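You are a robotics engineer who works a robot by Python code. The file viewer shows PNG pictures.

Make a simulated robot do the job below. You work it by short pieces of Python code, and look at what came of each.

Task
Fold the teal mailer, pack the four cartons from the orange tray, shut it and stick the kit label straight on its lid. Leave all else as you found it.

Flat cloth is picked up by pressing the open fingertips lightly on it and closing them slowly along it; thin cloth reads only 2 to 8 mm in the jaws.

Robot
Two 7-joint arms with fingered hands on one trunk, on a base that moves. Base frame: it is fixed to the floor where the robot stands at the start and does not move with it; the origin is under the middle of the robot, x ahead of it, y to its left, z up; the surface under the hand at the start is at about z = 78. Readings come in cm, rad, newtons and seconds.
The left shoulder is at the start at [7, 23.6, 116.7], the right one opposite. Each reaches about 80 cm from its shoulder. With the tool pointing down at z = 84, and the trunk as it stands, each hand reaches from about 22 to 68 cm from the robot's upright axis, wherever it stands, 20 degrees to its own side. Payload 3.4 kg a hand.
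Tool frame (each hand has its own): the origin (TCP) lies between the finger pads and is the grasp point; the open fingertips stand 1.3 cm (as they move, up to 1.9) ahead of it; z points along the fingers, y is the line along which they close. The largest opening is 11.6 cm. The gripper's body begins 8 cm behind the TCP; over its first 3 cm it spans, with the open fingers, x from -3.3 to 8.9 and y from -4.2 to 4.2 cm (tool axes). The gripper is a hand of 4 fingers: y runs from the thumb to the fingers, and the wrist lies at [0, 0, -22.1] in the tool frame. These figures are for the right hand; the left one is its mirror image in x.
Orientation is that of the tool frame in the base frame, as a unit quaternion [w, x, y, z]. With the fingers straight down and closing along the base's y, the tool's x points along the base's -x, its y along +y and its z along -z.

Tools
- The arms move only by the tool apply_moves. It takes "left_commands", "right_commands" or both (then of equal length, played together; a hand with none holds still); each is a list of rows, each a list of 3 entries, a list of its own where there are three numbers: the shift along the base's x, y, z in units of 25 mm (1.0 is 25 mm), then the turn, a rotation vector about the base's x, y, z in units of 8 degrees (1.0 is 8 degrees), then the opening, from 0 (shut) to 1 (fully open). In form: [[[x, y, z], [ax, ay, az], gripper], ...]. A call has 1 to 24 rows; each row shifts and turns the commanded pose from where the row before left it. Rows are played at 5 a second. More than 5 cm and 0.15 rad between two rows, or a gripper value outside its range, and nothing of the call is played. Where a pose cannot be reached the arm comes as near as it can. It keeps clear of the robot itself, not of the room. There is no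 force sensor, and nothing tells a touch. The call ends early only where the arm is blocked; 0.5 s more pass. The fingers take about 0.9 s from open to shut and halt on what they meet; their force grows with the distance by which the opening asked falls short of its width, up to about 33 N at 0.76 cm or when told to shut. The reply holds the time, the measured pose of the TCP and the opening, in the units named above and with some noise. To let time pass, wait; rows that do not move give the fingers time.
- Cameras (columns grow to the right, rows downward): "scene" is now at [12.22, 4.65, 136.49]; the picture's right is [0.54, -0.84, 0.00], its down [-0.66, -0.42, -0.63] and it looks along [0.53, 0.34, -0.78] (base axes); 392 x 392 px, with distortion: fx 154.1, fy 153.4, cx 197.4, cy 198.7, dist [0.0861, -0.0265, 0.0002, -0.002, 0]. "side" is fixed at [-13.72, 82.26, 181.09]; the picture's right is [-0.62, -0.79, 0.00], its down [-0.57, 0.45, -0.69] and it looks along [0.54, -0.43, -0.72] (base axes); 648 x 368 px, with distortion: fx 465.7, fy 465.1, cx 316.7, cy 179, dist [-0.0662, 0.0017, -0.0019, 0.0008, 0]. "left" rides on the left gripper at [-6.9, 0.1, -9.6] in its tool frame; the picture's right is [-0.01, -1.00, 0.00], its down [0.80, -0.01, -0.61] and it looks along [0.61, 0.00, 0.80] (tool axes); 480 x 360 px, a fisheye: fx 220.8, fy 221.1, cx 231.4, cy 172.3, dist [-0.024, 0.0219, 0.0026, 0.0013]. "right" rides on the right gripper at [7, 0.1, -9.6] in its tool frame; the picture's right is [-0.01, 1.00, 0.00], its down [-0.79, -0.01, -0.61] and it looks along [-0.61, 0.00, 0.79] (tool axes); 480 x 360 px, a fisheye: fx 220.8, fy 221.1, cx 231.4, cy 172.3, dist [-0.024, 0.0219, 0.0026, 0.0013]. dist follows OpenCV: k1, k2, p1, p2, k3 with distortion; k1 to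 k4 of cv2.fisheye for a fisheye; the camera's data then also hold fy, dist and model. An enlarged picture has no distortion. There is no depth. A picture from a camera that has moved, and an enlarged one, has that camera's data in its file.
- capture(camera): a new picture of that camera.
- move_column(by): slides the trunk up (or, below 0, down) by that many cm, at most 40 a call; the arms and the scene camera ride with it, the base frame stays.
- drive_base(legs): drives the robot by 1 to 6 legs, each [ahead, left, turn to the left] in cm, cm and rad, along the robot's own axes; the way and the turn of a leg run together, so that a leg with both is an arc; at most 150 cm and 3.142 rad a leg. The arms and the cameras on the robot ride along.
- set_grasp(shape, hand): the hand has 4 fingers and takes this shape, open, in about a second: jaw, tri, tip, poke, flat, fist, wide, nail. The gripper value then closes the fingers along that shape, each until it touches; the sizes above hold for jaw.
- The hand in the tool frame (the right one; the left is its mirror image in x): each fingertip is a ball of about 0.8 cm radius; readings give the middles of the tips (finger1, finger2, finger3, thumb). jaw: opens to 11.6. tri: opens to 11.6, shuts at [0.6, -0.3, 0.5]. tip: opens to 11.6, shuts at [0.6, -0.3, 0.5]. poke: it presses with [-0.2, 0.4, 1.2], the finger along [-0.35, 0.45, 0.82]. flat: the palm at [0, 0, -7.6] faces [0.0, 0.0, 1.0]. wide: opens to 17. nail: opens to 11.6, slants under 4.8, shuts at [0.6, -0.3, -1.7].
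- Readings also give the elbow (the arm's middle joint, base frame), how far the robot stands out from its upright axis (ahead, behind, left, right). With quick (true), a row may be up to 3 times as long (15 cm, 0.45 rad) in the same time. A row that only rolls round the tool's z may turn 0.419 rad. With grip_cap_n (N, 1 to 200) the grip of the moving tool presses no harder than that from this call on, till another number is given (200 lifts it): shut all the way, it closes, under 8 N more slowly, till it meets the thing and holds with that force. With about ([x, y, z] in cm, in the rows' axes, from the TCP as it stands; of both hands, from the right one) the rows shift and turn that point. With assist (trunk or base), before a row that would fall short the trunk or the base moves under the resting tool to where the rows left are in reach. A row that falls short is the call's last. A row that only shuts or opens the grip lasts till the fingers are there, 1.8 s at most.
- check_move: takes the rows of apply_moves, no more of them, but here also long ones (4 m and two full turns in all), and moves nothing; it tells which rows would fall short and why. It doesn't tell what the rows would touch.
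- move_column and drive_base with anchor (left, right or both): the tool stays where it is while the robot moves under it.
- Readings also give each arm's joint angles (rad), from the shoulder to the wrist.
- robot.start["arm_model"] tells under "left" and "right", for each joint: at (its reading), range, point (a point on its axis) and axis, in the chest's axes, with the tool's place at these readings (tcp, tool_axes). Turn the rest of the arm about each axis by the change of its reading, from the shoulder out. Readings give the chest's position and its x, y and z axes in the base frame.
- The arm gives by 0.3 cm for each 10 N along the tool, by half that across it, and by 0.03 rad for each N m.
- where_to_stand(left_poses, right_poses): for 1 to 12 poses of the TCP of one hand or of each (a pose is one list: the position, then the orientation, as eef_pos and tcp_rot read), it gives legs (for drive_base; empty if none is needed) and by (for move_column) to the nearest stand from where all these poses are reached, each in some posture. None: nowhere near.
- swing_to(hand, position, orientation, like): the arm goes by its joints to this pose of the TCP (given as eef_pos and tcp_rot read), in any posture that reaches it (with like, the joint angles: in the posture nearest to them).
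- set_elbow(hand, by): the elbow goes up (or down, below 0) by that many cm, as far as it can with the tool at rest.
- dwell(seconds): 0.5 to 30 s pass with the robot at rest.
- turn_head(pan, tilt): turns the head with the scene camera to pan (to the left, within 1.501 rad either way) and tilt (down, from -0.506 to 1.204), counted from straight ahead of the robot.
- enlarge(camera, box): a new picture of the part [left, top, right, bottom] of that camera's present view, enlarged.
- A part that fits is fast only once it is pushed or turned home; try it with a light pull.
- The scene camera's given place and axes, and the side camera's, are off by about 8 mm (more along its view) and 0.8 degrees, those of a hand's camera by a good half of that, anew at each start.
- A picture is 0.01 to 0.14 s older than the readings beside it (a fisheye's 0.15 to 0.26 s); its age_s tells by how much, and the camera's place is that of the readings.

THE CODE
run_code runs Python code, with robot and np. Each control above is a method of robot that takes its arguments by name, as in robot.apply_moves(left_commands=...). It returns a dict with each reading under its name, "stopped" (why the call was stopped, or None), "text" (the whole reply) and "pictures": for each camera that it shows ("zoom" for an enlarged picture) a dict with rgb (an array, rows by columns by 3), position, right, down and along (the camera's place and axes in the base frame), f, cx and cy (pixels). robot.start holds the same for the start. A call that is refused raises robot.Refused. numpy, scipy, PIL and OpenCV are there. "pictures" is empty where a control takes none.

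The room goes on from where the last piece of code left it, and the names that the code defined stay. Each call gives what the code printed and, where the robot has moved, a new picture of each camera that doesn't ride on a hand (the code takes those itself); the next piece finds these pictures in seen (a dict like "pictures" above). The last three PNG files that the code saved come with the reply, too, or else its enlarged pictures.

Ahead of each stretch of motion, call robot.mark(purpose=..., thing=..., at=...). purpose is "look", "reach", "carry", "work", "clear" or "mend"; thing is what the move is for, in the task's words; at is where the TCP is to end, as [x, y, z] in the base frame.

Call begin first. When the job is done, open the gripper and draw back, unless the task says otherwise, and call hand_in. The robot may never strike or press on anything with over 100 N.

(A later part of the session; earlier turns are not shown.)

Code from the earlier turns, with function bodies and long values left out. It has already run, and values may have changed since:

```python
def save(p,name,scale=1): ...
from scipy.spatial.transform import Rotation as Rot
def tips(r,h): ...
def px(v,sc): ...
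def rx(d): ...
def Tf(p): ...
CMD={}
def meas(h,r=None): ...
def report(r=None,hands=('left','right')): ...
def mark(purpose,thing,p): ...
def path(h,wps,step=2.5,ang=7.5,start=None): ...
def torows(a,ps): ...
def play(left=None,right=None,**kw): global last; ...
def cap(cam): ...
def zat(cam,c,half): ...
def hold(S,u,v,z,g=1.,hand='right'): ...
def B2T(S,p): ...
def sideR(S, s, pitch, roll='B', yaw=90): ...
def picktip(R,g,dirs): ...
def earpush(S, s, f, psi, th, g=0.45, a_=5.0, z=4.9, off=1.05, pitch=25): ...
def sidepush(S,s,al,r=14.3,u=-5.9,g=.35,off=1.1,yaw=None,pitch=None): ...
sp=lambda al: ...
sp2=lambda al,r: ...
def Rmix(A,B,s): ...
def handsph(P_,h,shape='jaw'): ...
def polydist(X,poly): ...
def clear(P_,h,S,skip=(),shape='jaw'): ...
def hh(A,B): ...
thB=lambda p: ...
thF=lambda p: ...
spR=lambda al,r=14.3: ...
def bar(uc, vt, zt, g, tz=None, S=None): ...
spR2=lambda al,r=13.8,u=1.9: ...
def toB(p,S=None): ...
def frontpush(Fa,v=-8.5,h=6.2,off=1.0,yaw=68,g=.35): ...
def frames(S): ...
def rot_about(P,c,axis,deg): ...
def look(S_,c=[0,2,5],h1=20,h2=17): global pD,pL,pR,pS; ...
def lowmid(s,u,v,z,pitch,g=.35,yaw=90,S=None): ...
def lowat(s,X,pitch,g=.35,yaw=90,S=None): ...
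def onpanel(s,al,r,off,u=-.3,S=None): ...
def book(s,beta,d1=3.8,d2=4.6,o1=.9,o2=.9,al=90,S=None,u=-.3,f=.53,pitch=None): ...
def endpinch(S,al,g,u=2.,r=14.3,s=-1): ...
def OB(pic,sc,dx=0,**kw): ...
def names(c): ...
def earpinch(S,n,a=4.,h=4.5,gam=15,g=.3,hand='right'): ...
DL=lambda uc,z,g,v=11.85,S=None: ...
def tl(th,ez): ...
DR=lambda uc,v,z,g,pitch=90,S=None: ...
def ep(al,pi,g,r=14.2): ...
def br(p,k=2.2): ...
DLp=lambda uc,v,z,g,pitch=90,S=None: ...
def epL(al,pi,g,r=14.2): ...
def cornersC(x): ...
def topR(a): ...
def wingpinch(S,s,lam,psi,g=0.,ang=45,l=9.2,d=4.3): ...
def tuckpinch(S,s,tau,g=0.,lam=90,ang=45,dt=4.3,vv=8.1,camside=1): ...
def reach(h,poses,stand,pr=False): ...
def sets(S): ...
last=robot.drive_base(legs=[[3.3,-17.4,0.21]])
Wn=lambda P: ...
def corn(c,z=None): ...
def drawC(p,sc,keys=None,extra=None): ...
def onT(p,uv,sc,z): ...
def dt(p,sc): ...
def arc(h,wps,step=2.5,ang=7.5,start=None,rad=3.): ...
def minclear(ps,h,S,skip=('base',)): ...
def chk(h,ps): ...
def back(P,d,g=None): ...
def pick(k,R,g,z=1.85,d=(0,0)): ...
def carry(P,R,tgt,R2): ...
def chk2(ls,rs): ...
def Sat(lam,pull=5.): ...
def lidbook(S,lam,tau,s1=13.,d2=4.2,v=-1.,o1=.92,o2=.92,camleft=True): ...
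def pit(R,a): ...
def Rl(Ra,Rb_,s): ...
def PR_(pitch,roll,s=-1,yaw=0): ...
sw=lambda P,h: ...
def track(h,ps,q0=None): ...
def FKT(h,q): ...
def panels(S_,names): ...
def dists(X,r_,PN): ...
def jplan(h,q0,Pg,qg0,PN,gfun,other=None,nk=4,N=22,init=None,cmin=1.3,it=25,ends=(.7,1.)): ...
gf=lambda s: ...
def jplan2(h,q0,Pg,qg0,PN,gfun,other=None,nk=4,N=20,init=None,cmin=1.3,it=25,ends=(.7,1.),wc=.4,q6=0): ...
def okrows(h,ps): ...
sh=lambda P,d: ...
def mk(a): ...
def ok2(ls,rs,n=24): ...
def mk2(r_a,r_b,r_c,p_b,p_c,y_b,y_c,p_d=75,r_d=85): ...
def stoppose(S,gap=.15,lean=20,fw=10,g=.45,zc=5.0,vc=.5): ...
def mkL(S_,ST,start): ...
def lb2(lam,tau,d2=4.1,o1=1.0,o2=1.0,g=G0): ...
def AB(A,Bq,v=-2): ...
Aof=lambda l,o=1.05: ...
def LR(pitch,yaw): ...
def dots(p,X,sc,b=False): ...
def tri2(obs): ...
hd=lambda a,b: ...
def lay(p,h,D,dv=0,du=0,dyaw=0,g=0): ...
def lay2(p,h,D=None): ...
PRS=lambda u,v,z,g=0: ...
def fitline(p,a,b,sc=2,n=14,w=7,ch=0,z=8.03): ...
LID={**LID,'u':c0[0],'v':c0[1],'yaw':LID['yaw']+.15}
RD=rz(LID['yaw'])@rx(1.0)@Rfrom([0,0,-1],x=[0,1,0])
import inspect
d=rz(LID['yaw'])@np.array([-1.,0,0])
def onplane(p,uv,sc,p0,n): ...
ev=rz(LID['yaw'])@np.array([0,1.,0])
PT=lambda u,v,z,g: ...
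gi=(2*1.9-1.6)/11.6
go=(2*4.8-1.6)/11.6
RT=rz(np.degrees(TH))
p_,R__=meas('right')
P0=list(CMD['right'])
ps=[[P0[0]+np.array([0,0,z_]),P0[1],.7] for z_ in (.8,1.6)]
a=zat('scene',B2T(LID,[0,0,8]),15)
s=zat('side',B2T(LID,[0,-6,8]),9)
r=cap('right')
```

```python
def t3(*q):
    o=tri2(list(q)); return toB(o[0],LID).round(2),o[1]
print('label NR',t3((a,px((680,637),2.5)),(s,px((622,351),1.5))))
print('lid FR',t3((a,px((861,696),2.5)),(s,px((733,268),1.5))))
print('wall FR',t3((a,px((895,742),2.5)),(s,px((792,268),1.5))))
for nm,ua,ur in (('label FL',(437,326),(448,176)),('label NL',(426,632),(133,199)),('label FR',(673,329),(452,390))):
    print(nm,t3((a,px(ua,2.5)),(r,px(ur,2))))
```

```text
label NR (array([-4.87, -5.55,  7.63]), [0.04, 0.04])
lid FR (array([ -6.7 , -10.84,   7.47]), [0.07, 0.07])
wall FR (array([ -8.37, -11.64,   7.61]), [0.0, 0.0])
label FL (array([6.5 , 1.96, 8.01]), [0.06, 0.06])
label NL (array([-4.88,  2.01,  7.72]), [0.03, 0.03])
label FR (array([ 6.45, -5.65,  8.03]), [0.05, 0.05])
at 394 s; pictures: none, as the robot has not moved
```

```python
p_,R__=meas('right'); CMD['right']=[p_-np.array([0,.1,0]),rx(1.1)@R__,.7]
print(np.degrees(Rot.from_matrix(CMD['right'][1]@RD.T).as_rotvec()).round(1))
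def Rtilt(deg): return Rot.from_rotvec(np.radians(deg)*ev).as_matrix()@RD
def farpose(u,z,deg=13,v=-1.95):
    Rq_=Rtilt(deg); return [B2T(LID,[u,v,z])-Rq_@np.array([0,6.6,.5]),Rq_,1.]
PRf=farpose(9.95,6.5); print(toB(PRf[0],LID).round(2), toB(PRf[0]+PRf[1]@np.array([0,-6.6,.5]),LID).round(2))
YL=LID['yaw']-.9
brace=lambda u:[B2T(LID,[u,-1.85,5.7]),LR(42,YL),0.]
wl=[(np.array([12.8,3,14.8]),LR(55,11),.2),(B2T(LID,[-11.6,0.5,10.5]),LR(47,YL),0),(B2T(LID,[-11.4,-1.85,6.0]),LR(42,YL),0),tuple(brace(-10.4))]
ls=arc('left',wl,step=2.3,rad=2.)
n_=len(ls)
Rm1=farpose(11.6,7.3,11)
rs=[list(CMD['right'])]*(n_-7)+path('right',[Rm1+[4],PRf+[3]])
print(len(ls),len(rs),ok2(ls,rs),[round(sw(q_,'left'),1) for q_ in ls])
for q_ in ls: print(toB(q_[0],LID).round(1),round(q_[2],2),end=' | ')
print()
for q_ in rs[-8:]:
    hw=.8+5.8*q_[2]; print(toB(q_[0]+q_[1]@np.array([0,hw,.5]),LID).round(1),toB(q_[0]+q_[1]@np.array([0,-hw,.5]),LID).round(1))
```

```text
[-1.2  4.2 -0.3]
[ 3.63 -1.96  8.47] [-2.91 -1.95  9.47]
17 17 (True, 'every row is in reach\nleft ') [31.0, 29.9, 29.1, 28.3, 27.8, 27.4, 27.2, 27.1, 26.8, 26.7, 26.8, 27.1, 27.6, 28.5, 29.9, 31.8, 33.5]
[ 3.5 24.2 20.2] 0.9 | [ 2.4 22.3 19.4] 0.8 | [ 1.4 20.5 18.6] 0.7 | [ 0.4 18.6 17.9] 0.59 | [-0.5 16.9 17.2] 0.5 | [-1.6 15.1 16.4] 0.4 | [-2.6 13.2 15.6] 0.3 | [-3.7 11.4 14.8] 0.2 | [-4.9  9.6 14.1] 0.17 | [-6.2  7.9 13.4] 0.14 | [-7.5  6.1 12.7] 0.1 | [-8.8  4.4 12. ] 0.07 | [-9.9  2.8 11.4] 0.04 | [-11.    1.1  10.6] 0.01 | [-11.5  -0.2   9.1] 0.0 | [-11.4  -1.2   7.2] 0.0 | [-10.4  -1.8   5.7] 0.0 | 
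[12.1 -2.   8.9] [ 2.4 -1.9  9.6]
[12.  -2.   8.5] [ 1.4 -1.9  9.6]
[11.9 -2.   8.1] [ 0.5 -1.9  9.7]
[11.7 -2.   7.7] [-0.4 -1.9  9.7]
[11.6 -1.9  7.3] [-1.4 -1.9  9.8]
[11.1 -1.9  7. ] [-1.9 -1.9  9.7]
[10.5 -1.9  6.8] [-2.4 -1.9  9.6]
[10.  -1.9  6.5] [-2.9 -1.9  9.5]
at 394 s; pictures: scene, side
```

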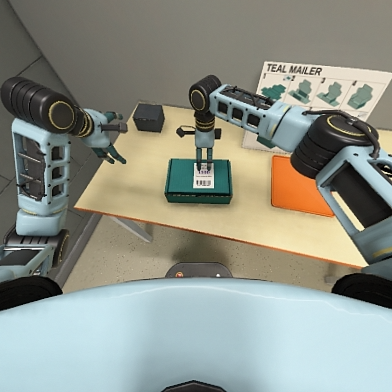

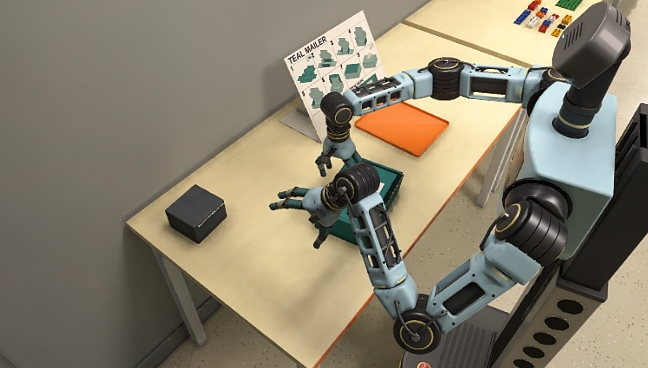

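```python
assert abs(np.degrees(np.arctan2(RT[1,0],RT[0,0]))-13.83)<.01 and RT[2,2]>.999
ls2=ls[:-1]+[[B2T(LID,[-10.9,-1.75,6.1]),ls[-1][1],0],ls[-1]]; rs2=[rs[0]]+rs
mark('mend','teal mailer back wall',PRf[0])
play(left=ls2,right=rs2); report()
for h_ in ('left','right'): print([toB(t,LID).round(2).tolist() for t in Tf(tips(last,h_))])
a=zat('scene',B2T(LID,[0,0,8]),15); save(a,'a.png',2.5)
s=zat('side',B2T(LID,[0,0,6]),12); save(s,'c.png',1.5)
l=cap('left'); r=cap('right'); save(np.hstack([l['rgb'],r['rgb']]),'b.png',1.6)
```

```text
left p [  8.85 -11.17   5.73] err [0.19 0.06 0.03] rot err [ 0.1 -0.2  0.3] w 0.02 q [0.173, 0.222, -1.265, 2.103, -0.564, -1.632, 1.14]
   tips [[9.98, -12.89, 6.02], [9.08, -9.24, 5.91], [8.44, -9.33, 5.23], [9.37, -12.89, 5.4]]
right p [22.42 -8.62  8.48] err [-0.04  0.05  0.01] rot err [-1.2 -0.1  0.2] w 11.61 q [1.33, 0.129, -1.468, 1.025, 1.506, -1.646, 0.916]
   tips [[28.22, -5.55, 6.48], [29.03, -9.37, 6.53], [16.39, -11.71, 9.55], [15.65, -8.07, 9.46]]
t 398.3 chest [-27.  -16.9  39. ]
[[-9.42, -3.73, 6.02], [-9.61, 0.02, 5.91], [-10.25, 0.06, 5.23], [-10.02, -3.62, 5.4]]
[[9.89, 0.01, 6.48], [9.96, -3.89, 6.53], [-2.9, -3.79, 9.55], [-2.94, -0.07, 9.46]]
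at 398 s; pictures: scene, side, a.png, c.png, b.png
```

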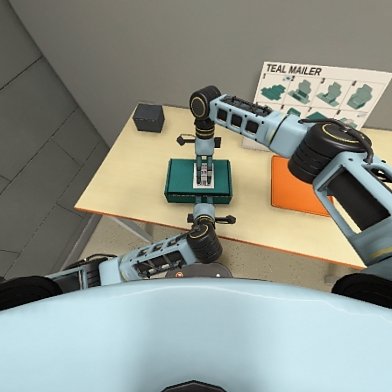

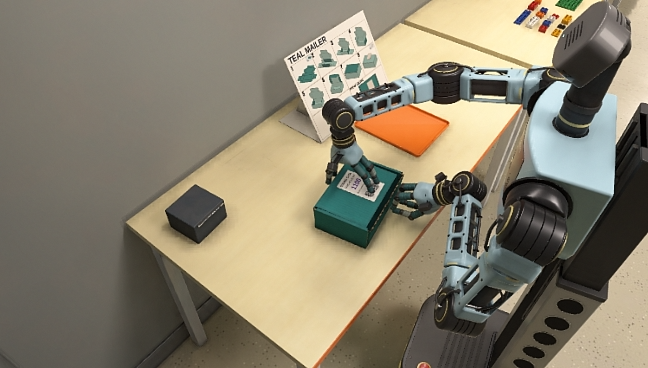

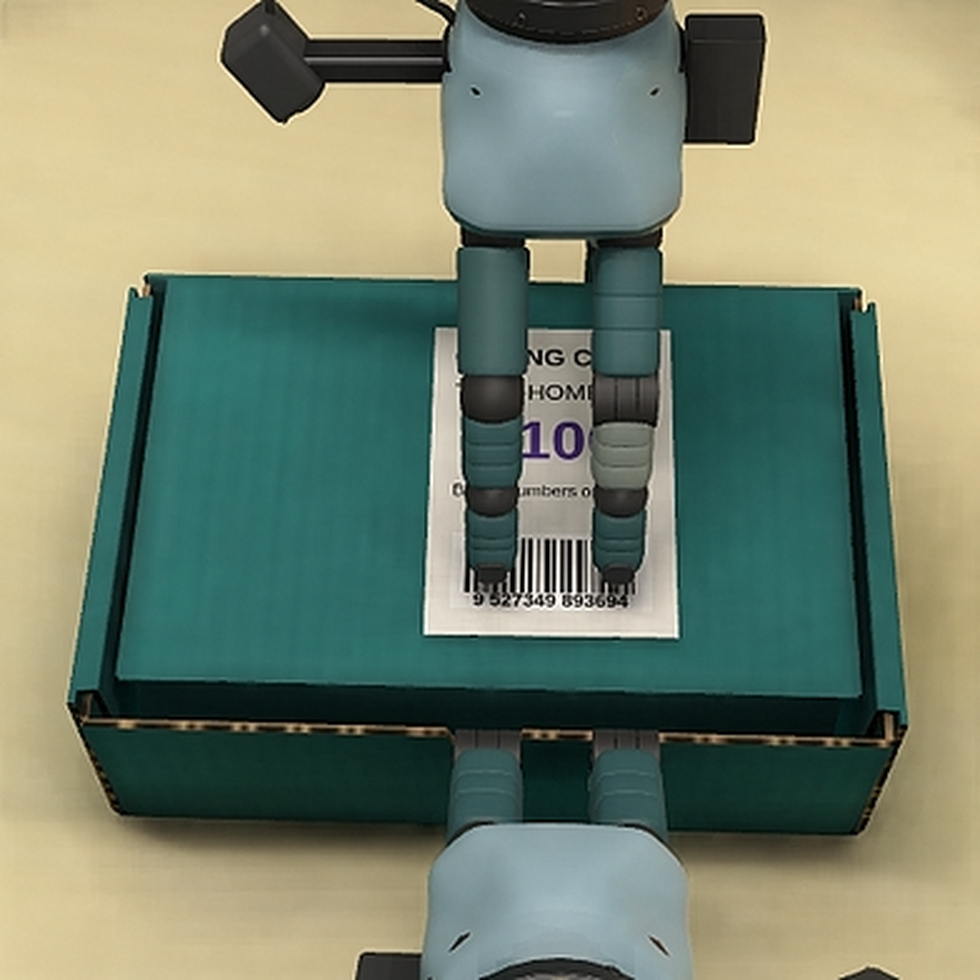

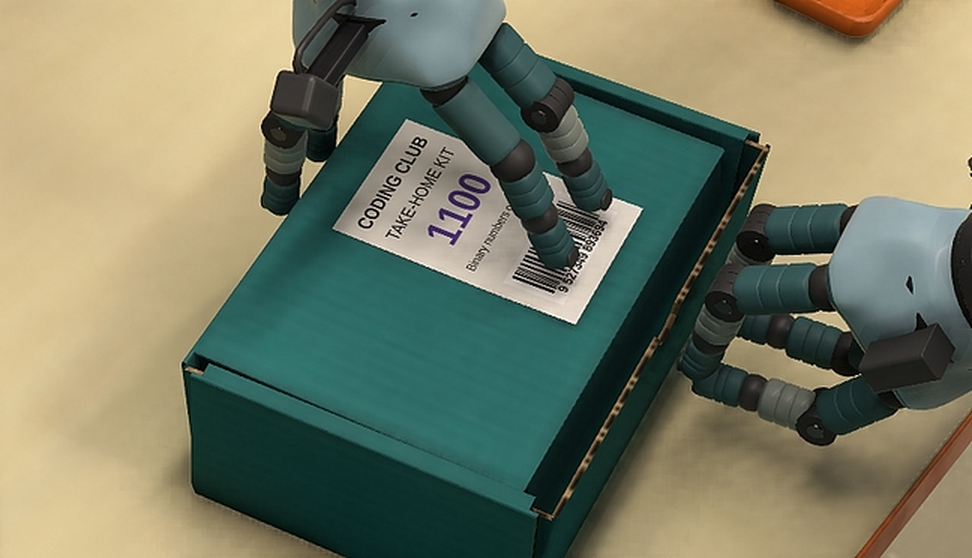

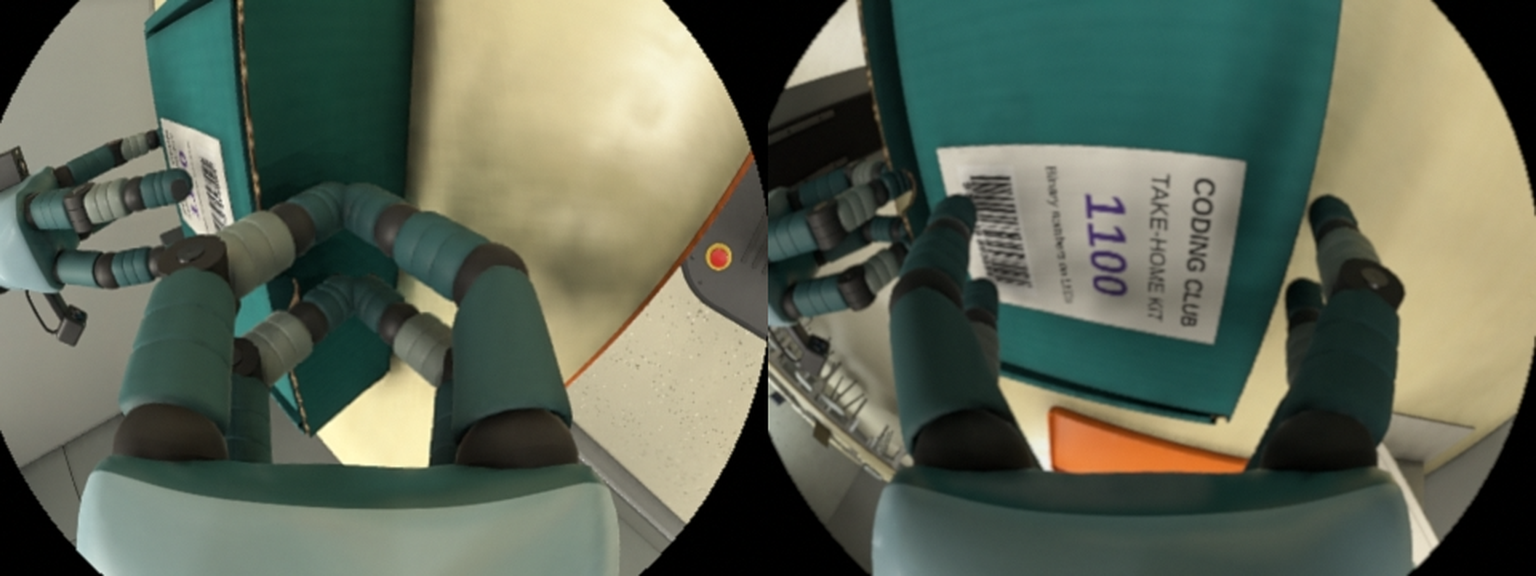

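```python
def squeeze(dl,dr,n=5):
    L0,R0=list(CMD['left']),list(CMD['right'])
    ls=[[L0[0]-d*dl*(i+1)/n,L0[1],L0[2]] for i in range(n)]; rs=[[R0[0]+d*dr*(i+1)/n,R0[1],R0[2]] for i in range(n)]
    mark('mend','teal mailer back wall',rs[-1][0]); play(left=ls,right=rs); report()
    for h_ in ('left','right'): print([toB(t,LID).round(2).tolist() for t in Tf(tips(last,h_))])
def views():
    a=zat('scene',B2T(LID,[0,0,8]),15); save(a,'a.png',2.5)
    s=zat('side',B2T(LID,[0,0,6]),12); save(s,'c.png',1.5)
    l=cap('left'); r=cap('right'); save(np.hstack([l['rgb'],r['rgb']]),'b.png',1.6)
    return a,s,l,r
print(d)
squeeze(.7,1.3); a,s,l,r=views()
```

```text
[-0.98179332 -0.18995229  0.        ]
left p [  9.34 -11.25   5.73] err [-0.   -0.15  0.03] rot err [-0.1 -0.1 -0. ] w 0.02 q [0.182, 0.22, -1.251, 2.094, -0.545, -1.621, 1.129]
   tips [[10.38, -12.98, 5.97], [9.59, -9.33, 5.91], [8.94, -9.41, 5.23], [9.85, -12.98, 5.4]]
right p [21.09 -8.89  8.51] err [-0.09  0.03  0.04] rot err [-1.1 -0.2  0.2] w 11.6 q [1.318, 0.168, -1.466, 1.117, 1.503, -1.646, 0.969]
   tips [[27.27, -5.72, 6.76], [27.9, -9.42, 6.58], [15.05, -11.98, 9.57], [14.31, -8.34, 9.48]]
t 399.8 chest [-27.  -16.8  39. ]
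[[-9.04, -3.9, 5.97], [-9.12, -0.16, 5.91], [-9.77, -0.12, 5.23], [-9.56, -3.79, 5.4]]
[[8.92, 0.02, 6.76], [8.83, -3.73, 6.58], [-4.26, -3.8, 9.57], [-4.3, -0.08, 9.48]]
at 400 s; pictures: scene, side, a.png, c.png, b.png
```

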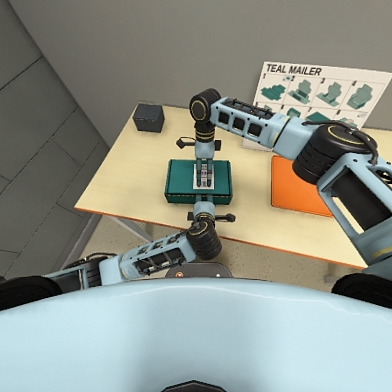

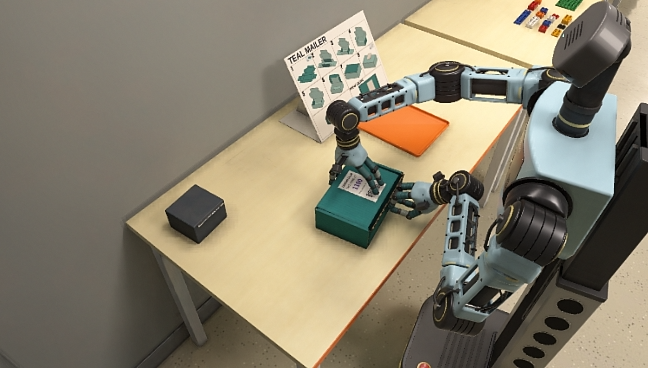

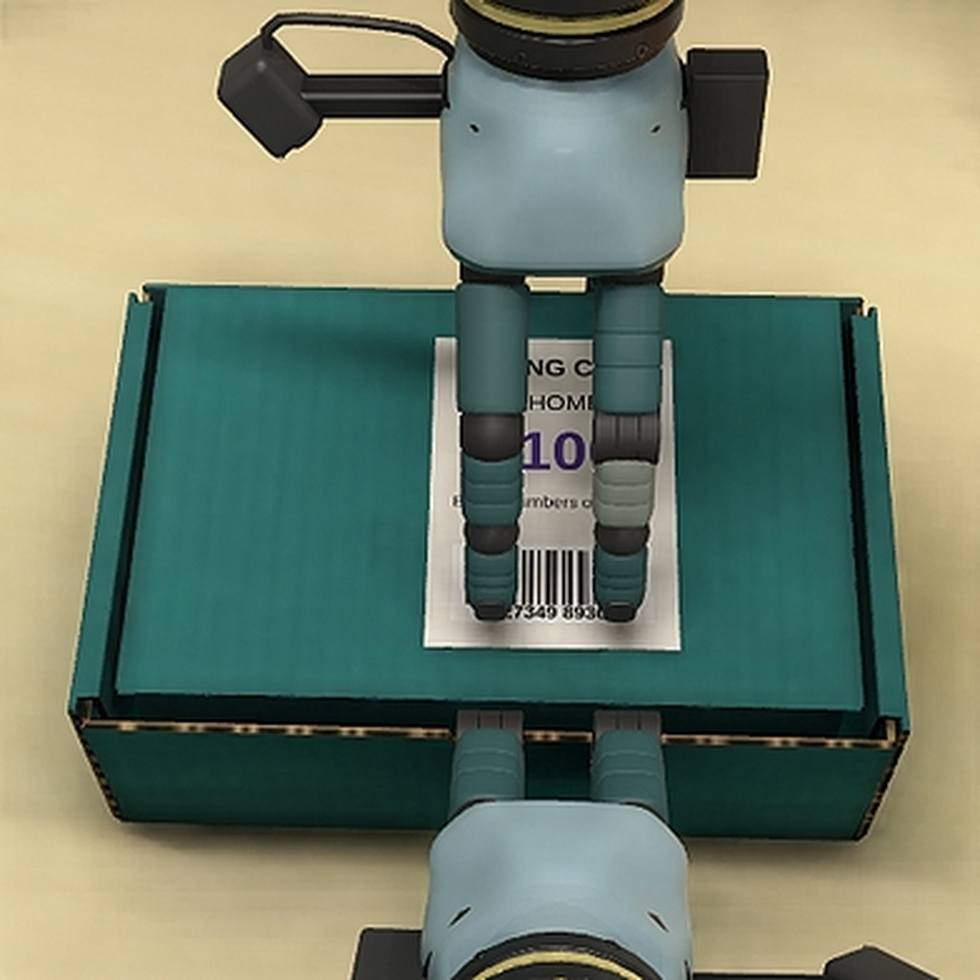

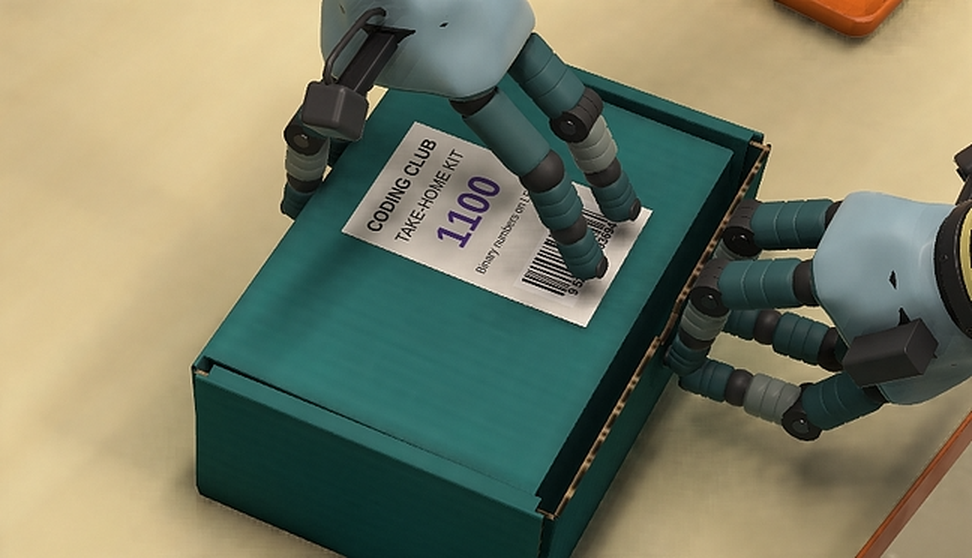

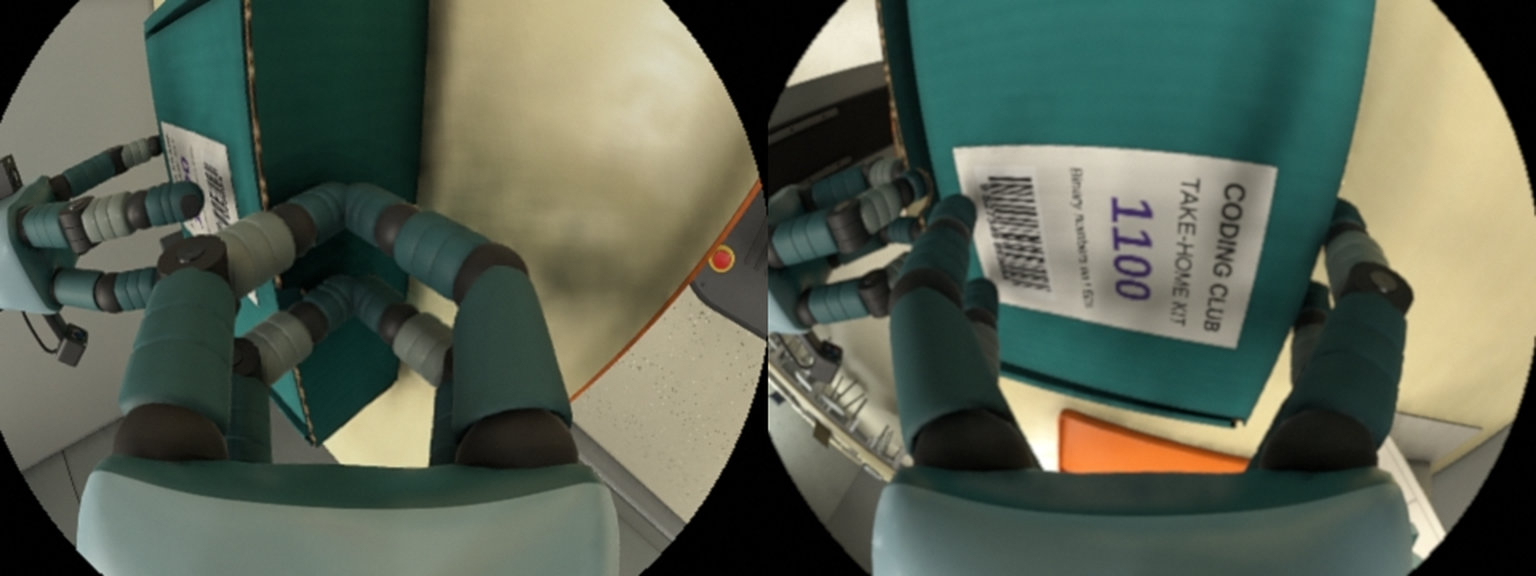

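```python
squeeze(.3,.65,4); a,s,l,r=views()
```

```text
left p [  9.55 -11.2    5.68] err [-0.09 -0.16 -0.02] rot err [-0.  -0.1 -0.1] w 0.02 q [0.185, 0.216, -1.244, 2.093, -0.538, -1.62, 1.122]
   tips [[10.59, -12.93, 5.92], [9.8, -9.28, 5.86], [9.16, -9.36, 5.18], [10.06, -12.93, 5.35]]
right p [20.7  -9.03  8.4 ] err [ 0.16  0.01 -0.07] rot err [-1.  -0.3  0. ] w 11.61 q [1.333, 0.185, -1.494, 1.157, 1.531, -1.63, 0.993]
   tips [[26.64, -5.94, 6.39], [27.27, -9.73, 6.51], [14.66, -12.11, 9.44], [13.93, -8.46, 9.36]]
t 400.9 chest [-27.  -16.8  39. ]
[[-8.83, -3.89, 5.92], [-8.91, -0.15, 5.86], [-9.56, -0.11, 5.18], [-9.35, -3.78, 5.35]]
[[8.26, -0.07, 6.39], [8.15, -3.91, 6.51], [-4.68, -3.85, 9.44], [-4.7, -0.13, 9.36]]
at 401 s; pictures: scene, side, a.png, c.png, b.png
```

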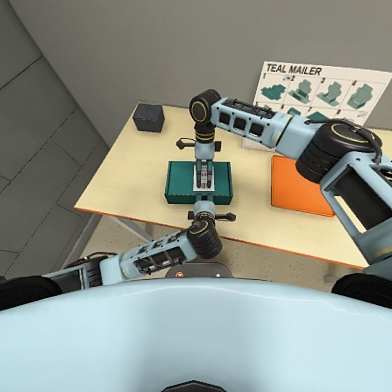

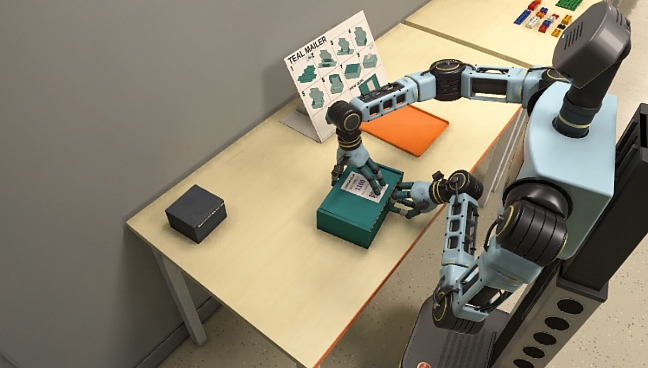

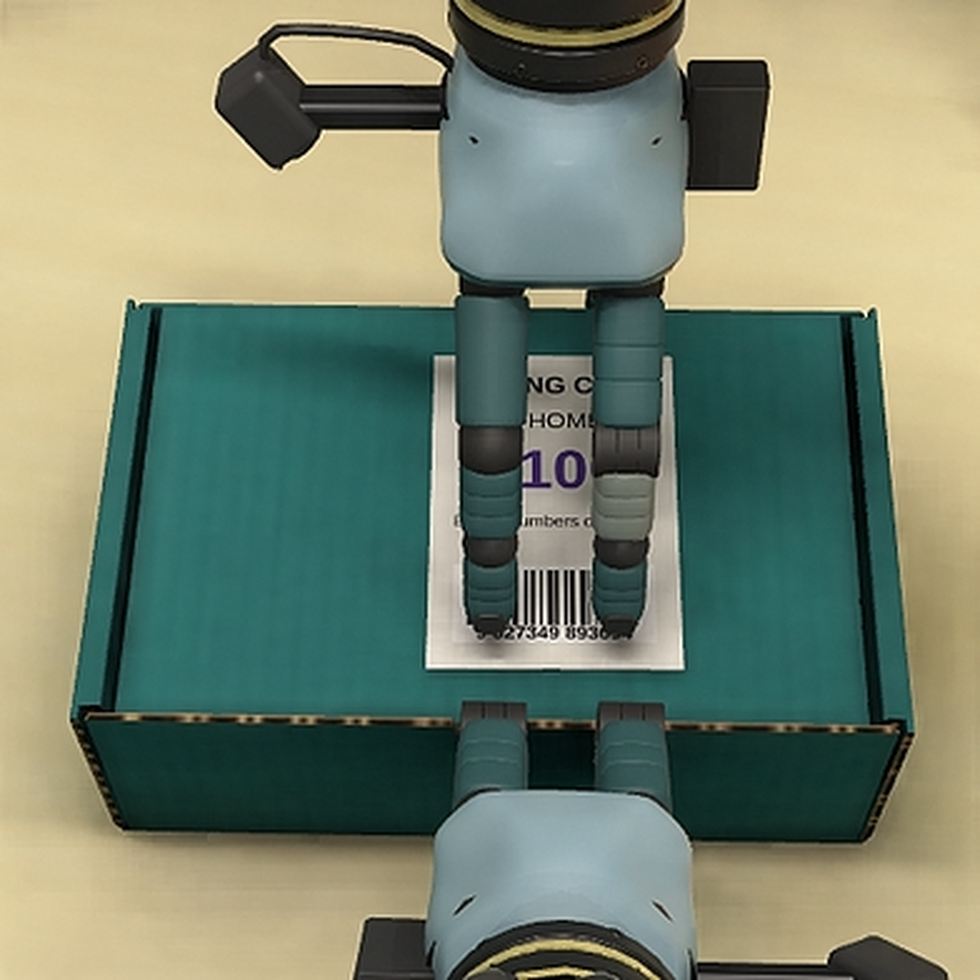

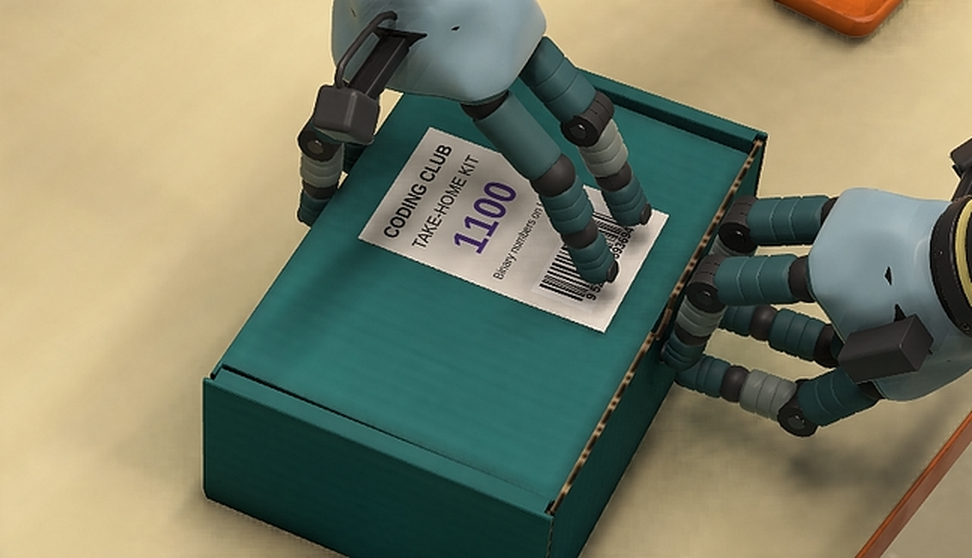

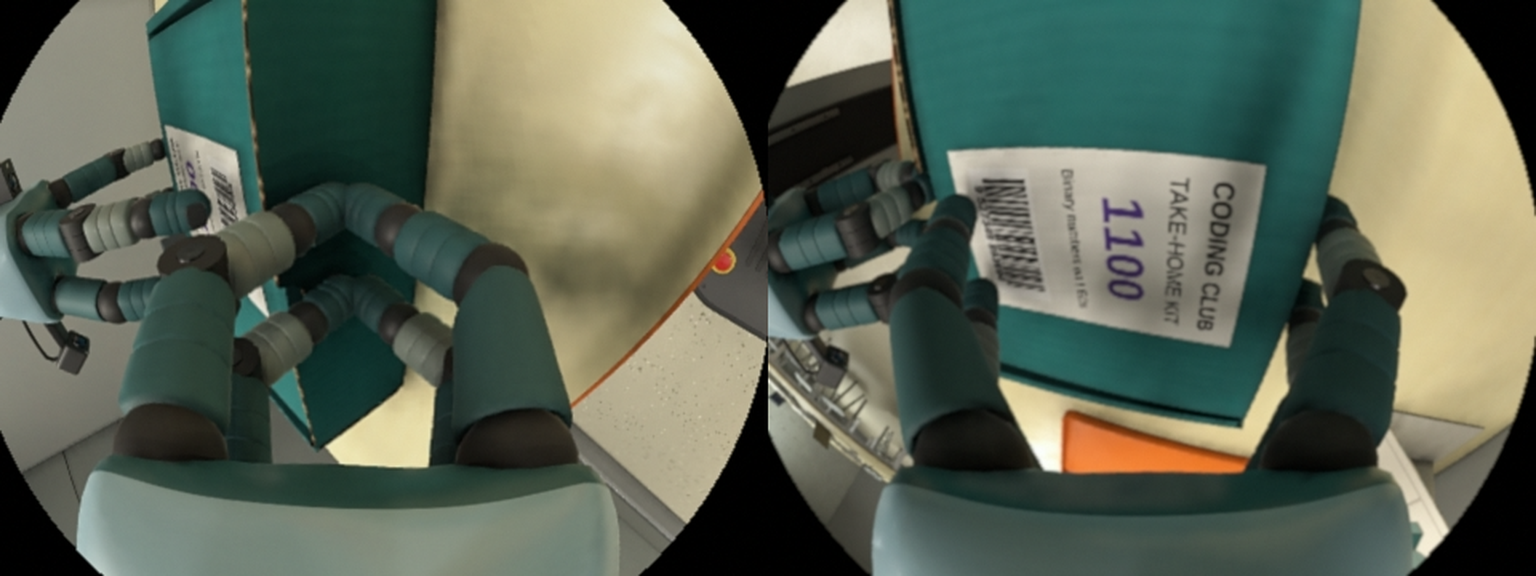

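```python
C4=np.array([toB(onT(a,uv,2.5,z_),LID) for uv,z_ in (((433,355),8.0),((671,358),8.0),((426,668),7.67),((685,670),7.67))]); print(C4.round(2)); cu,cv=C4.mean(0)[:2]; print(cu,cv)
Rp_=Rtilt(-2.0)
PD=lambda du,dv,z,g:[B2T(LID,[cu+du,cv+dv-.1,z]),Rp_,g]
wl=[(B2T(LID,[-11.6,-1.85,6.2]),LR(42,YL),0),(B2T(LID,[-11.8,0.5,10.8]),LR(47,YL),0),(np.array([12.8,3,15.5]),LR(55,11),.2),(np.array([18,19,21.]),LR(55,11),1.)]
ls=arc('left',wl,step=2.3,rad=1.5)
rs=path('right',[farpose(9.2,6.7)+[2],farpose(9.2,9.9,5)+[2]])
rs+=path('right',[PD(1.2,0,11.8,.6)+[2],PD(0,0,11.4,gi)+[2]],start=rs[-1])
print(len(ls),len(rs),ok2(ls,rs+[rs[-1]]*(len(ls)-len(rs))))
for q_ in ls: print(toB(q_[0],LID).round(1),round(q_[2],2),end=' | ')
print()
for q_ in rs:
    hw=.8+5.8*q_[2]; print(toB(q_[0]+q_[1]@np.array([0,hw,.5]),LID).round(1),toB(q_[0]+q_[1]@np.array([0,-hw,.5]),LID).round(1))
print(np.round([r_[0] for r_ in torows(CMD['right'],rs)],2))
```

```text
[[ 5.28  2.04  8.  ]
 [ 5.22 -5.6   8.  ]
 [-6.11  1.93  7.67]
 [-6.09 -5.72  7.67]]
-0.42879324477113046 -1.8384976597632743
17 8 (True, 'every row is in reach\nleft ')
[-11.2  -1.7   6.5] 0.0 | [-11.7  -0.8   8.3] 0.0 | [-11.6   0.5  10.4] 0.0 | [-10.7   2.   11.5] 0.03 | [-9.4  3.7 12.2] 0.06 | [-8.1  5.4 12.9] 0.09 | [-6.8  7.2 13.7] 0.12 | [-5.5  8.9 14.4] 0.15 | [-4.1 10.8 15.3] 0.19 | [-2.9 12.6 16. ] 0.27 | [-1.9 14.5 16.7] 0.37 | [-0.8 16.4 17.4] 0.47 | [ 0.2 18.3 18.1] 0.58 | [ 1.3 20.2 18.8] 0.68 | [ 2.4 22.3 19.6] 0.79 | [ 3.5 24.2 20.3] 0.9 | [ 4.5 26.1 21. ] 1.0 | 
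[ 8.6 -1.9  6.6] [-4.3 -2.   9.6]
[ 9.2 -1.9  6.7] [-3.7 -2.   9.7]
[ 9.2 -2.   8.3] [-3.8 -2.  10.4]
[ 9.2 -2.   9.9] [-3.9 -2.  11.1]
[ 7.1 -1.9 10.7] [-3.7 -1.9 11. ]
[ 5.1 -1.9 11.4] [-3.5 -1.9 11.2]
[ 3.3 -1.9 11.2] [-2.9 -1.9 11. ]
[ 1.5 -1.9 11. ] [-2.3 -1.9 10.8]
[[ 0.22  0.1   0.04]
 [ 0.22  0.1   0.04]
 [-0.04 -0.02  0.46]
 [-0.04 -0.02  0.46]
 [-0.35 -0.16  0.17]
 [-0.35 -0.16  0.17]
 [-0.22 -0.1  -0.08]
 [-0.22 -0.1  -0.08]]
at 401 s; pictures: scene, side
```

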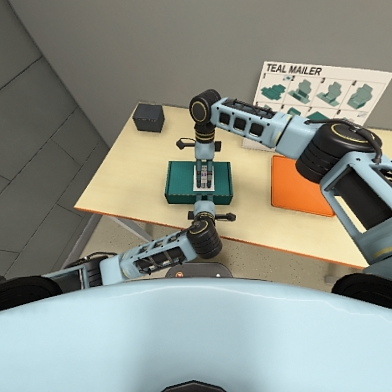

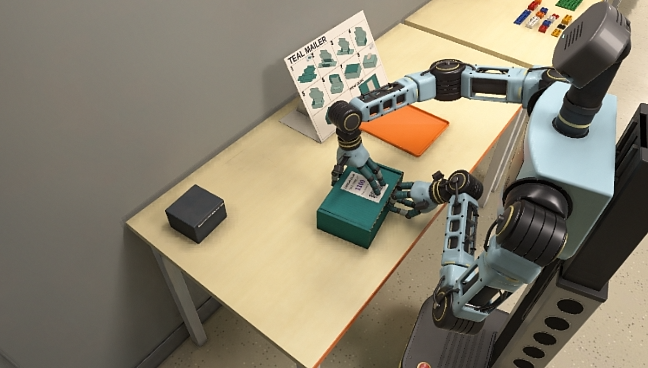

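```python
assert abs(np.degrees(np.arctan2(RT[1,0],RT[0,0]))-13.83)<.01 and RT[2,2]>.999
wl=[(B2T(LID,[-11.6,-1.85,6.2]),LR(42,YL),0),(B2T(LID,[-11.8,0.5,10.8]),LR(47,YL),0),(np.array([11.8,3.5,15.5]),LR(56,11),.2),(np.array([17,19,21.]),LR(56,11),1.)]
ls=arc('left',wl,step=2.4,rad=1.5)
rs3=rs[:2]+[rs[1]]*(len(ls)-6)+rs[2:6]
print(len(ls),len(rs3),ok2(ls,rs3))
assert ok2(ls,rs3)[0]
mark('clear','teal mailer',ls[-1][0])
ok=play(left=ls,right=rs3)
if ok:
    ps=rs[6:]+[PD(0,0,z_,gi) for z_ in (10.5,9.8,9.3,8.9,8.9)]
    mark('work','kit label',ps[-1][0]); play(right=ps)
report(); print([toB(t,LID).round(2).tolist() for t in Tf(tips(last,'right'))])
a=zat('scene',B2T(LID,[0,0,8]),15); save(a,'a.png',2.5); r=cap('right'); save(r,'b.png',2)
```

```text
17 17 (True, 'every row is in reach\nleft ')
left p [17.   19.23 21.06] err [0.   0.23 0.06] rot err [-0.1  0.3  0.2] w 11.61 q [0.403, 0.48, -0.122, 2.203, 0.475, -1.892, 0.375]
   tips [[23.01, 18.53, 24.31], [22.31, 22.3, 24.35], [11.47, 20.05, 16.96], [12.26, 16.34, 17.01]]
right p [18.36 -9.26  9.2 ] err [-0.11  0.17  0.3 ] rot err [-1.1 -0.  -0.1] w 2.12 q [1.351, 0.346, -1.55, 1.597, 1.33, -1.511, 1.278]
   tips [[19.74, -7.11, 8.89], [20.46, -10.79, 8.91], [16.99, -11.47, 8.72], [16.27, -7.74, 8.77]]
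t 406.9 chest [-27.  -16.7  39.2]
[[1.26, 0.09, 8.89], [1.27, -3.66, 8.91], [-2.27, -3.66, 8.72], [-2.27, 0.14, 8.77]]
at 407 s; pictures: scene, side, a.png, b.png
```

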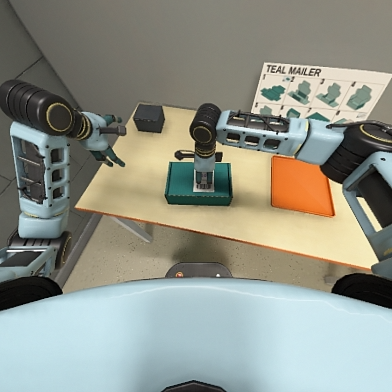

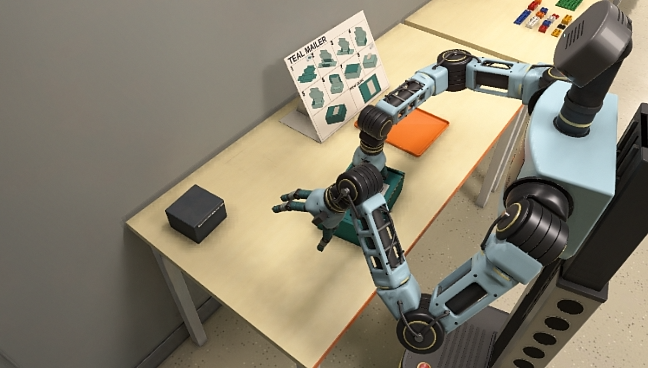

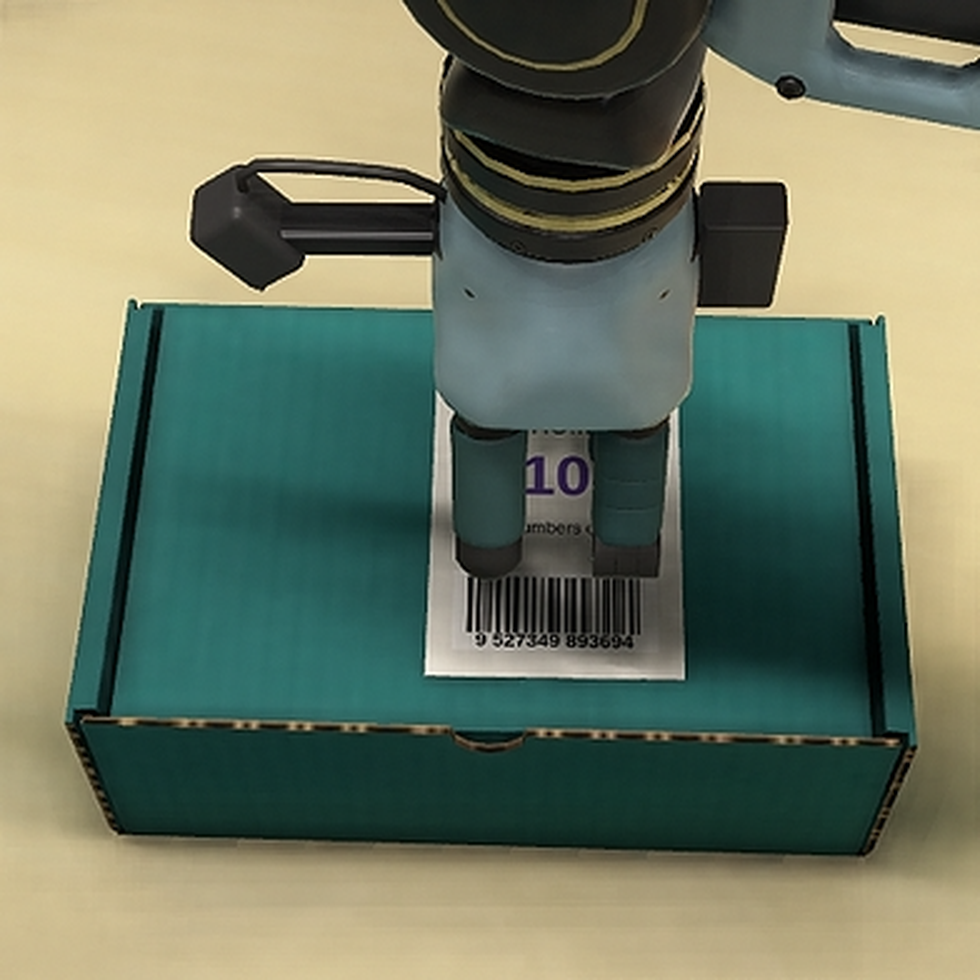

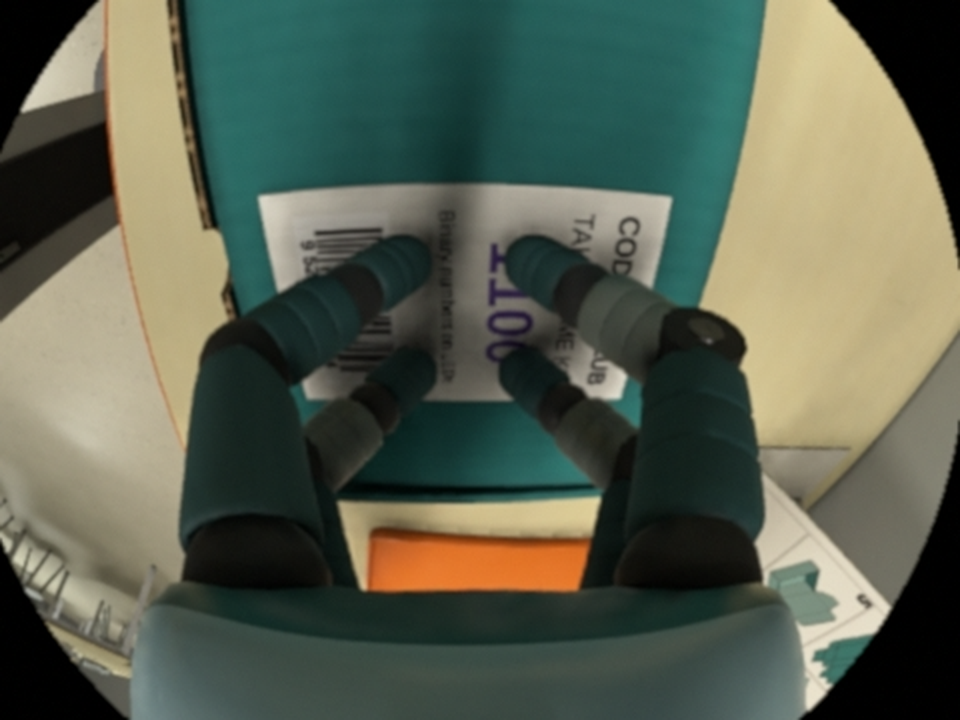

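```python
assert abs(np.degrees(np.arctan2(RT[1,0],RT[0,0]))-13.83)<.01 and RT[2,2]>.999
ps=[PD(0,0,9.9,gi),PD(0,.3,10.7,.36),PD(0,.7,10.9,.54),PD(0,1.05,10.7,go),PD(0,1.05,10.0,go),PD(0,1.05,9.3,go),PD(0,1.05,8.8,go),PD(0,1.05,8.6,go),PD(0,1.05,8.6,go)]
assert okrows('right',ps)[0]
mark('work','kit label',ps[-1][0]); ok=play(right=ps); report(hands=('right',)); print([toB(t,LID).round(2).tolist() for t in Tf(tips(last,'right'))])
r1=cap('right')
if ok:
    ps=[PD(0,1.05,9.7,go),PD(0,.6,10.4,go),PD(0,-.6,10.4,go),PD(0,-1.05,9.9,go),PD(0,-1.05,9.3,go),PD(0,-1.05,8.8,go),PD(0,-1.05,8.6,go),PD(0,-1.05,8.6,go)]
    mark('work','kit label',ps[-1][0]); ok=play(right=ps); report(hands=('right',)); print([toB(t,LID).round(2).tolist() for t in Tf(tips(last,'right'))])
r2=cap('right'); save(np.hstack([r1['rgb'],r2['rgb']]),'b.png',1.8)
a=zat('scene',B2T(LID,[0,0,8]),15); save(a,'a.png',2.5)
```

```text
right p [18.09 -8.27  9.26] err [-0.18  0.12  0.66] rot err [-1.1  0.1 -0.1] w 7.97 q [1.342, 0.307, -1.543, 1.562, 1.323, -1.52, 1.281]
   tips [[22.41, -5.43, 8.84], [23.16, -9.23, 8.89], [13.73, -11.03, 8.65], [12.96, -7.4, 8.61]]
t 409.3 chest [-27.1 -16.7  39.2]
[[4.2, 1.23, 8.84], [4.22, -2.64, 8.89], [-5.39, -2.61, 8.65], [-5.44, 1.1, 8.61]]
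right p [ 18.34 -10.31   9.1 ] err [-0.33  0.14  0.5 ] rot err [-1.2  0.1 -0.1] w 8.04 q [1.332, 0.38, -1.532, 1.621, 1.316, -1.522, 1.265]
   tips [[22.66, -7.47, 8.68], [23.51, -11.23, 8.73], [13.98, -13.07, 8.49], [13.22, -9.44, 8.44]]
t 411.0 chest [-27.  -16.7  39.3]
[[4.06, -0.82, 8.68], [4.18, -4.67, 8.73], [-5.53, -4.66, 8.49], [-5.58, -0.95, 8.44]]
at 411 s; pictures: scene, side, b.png, a.png
```

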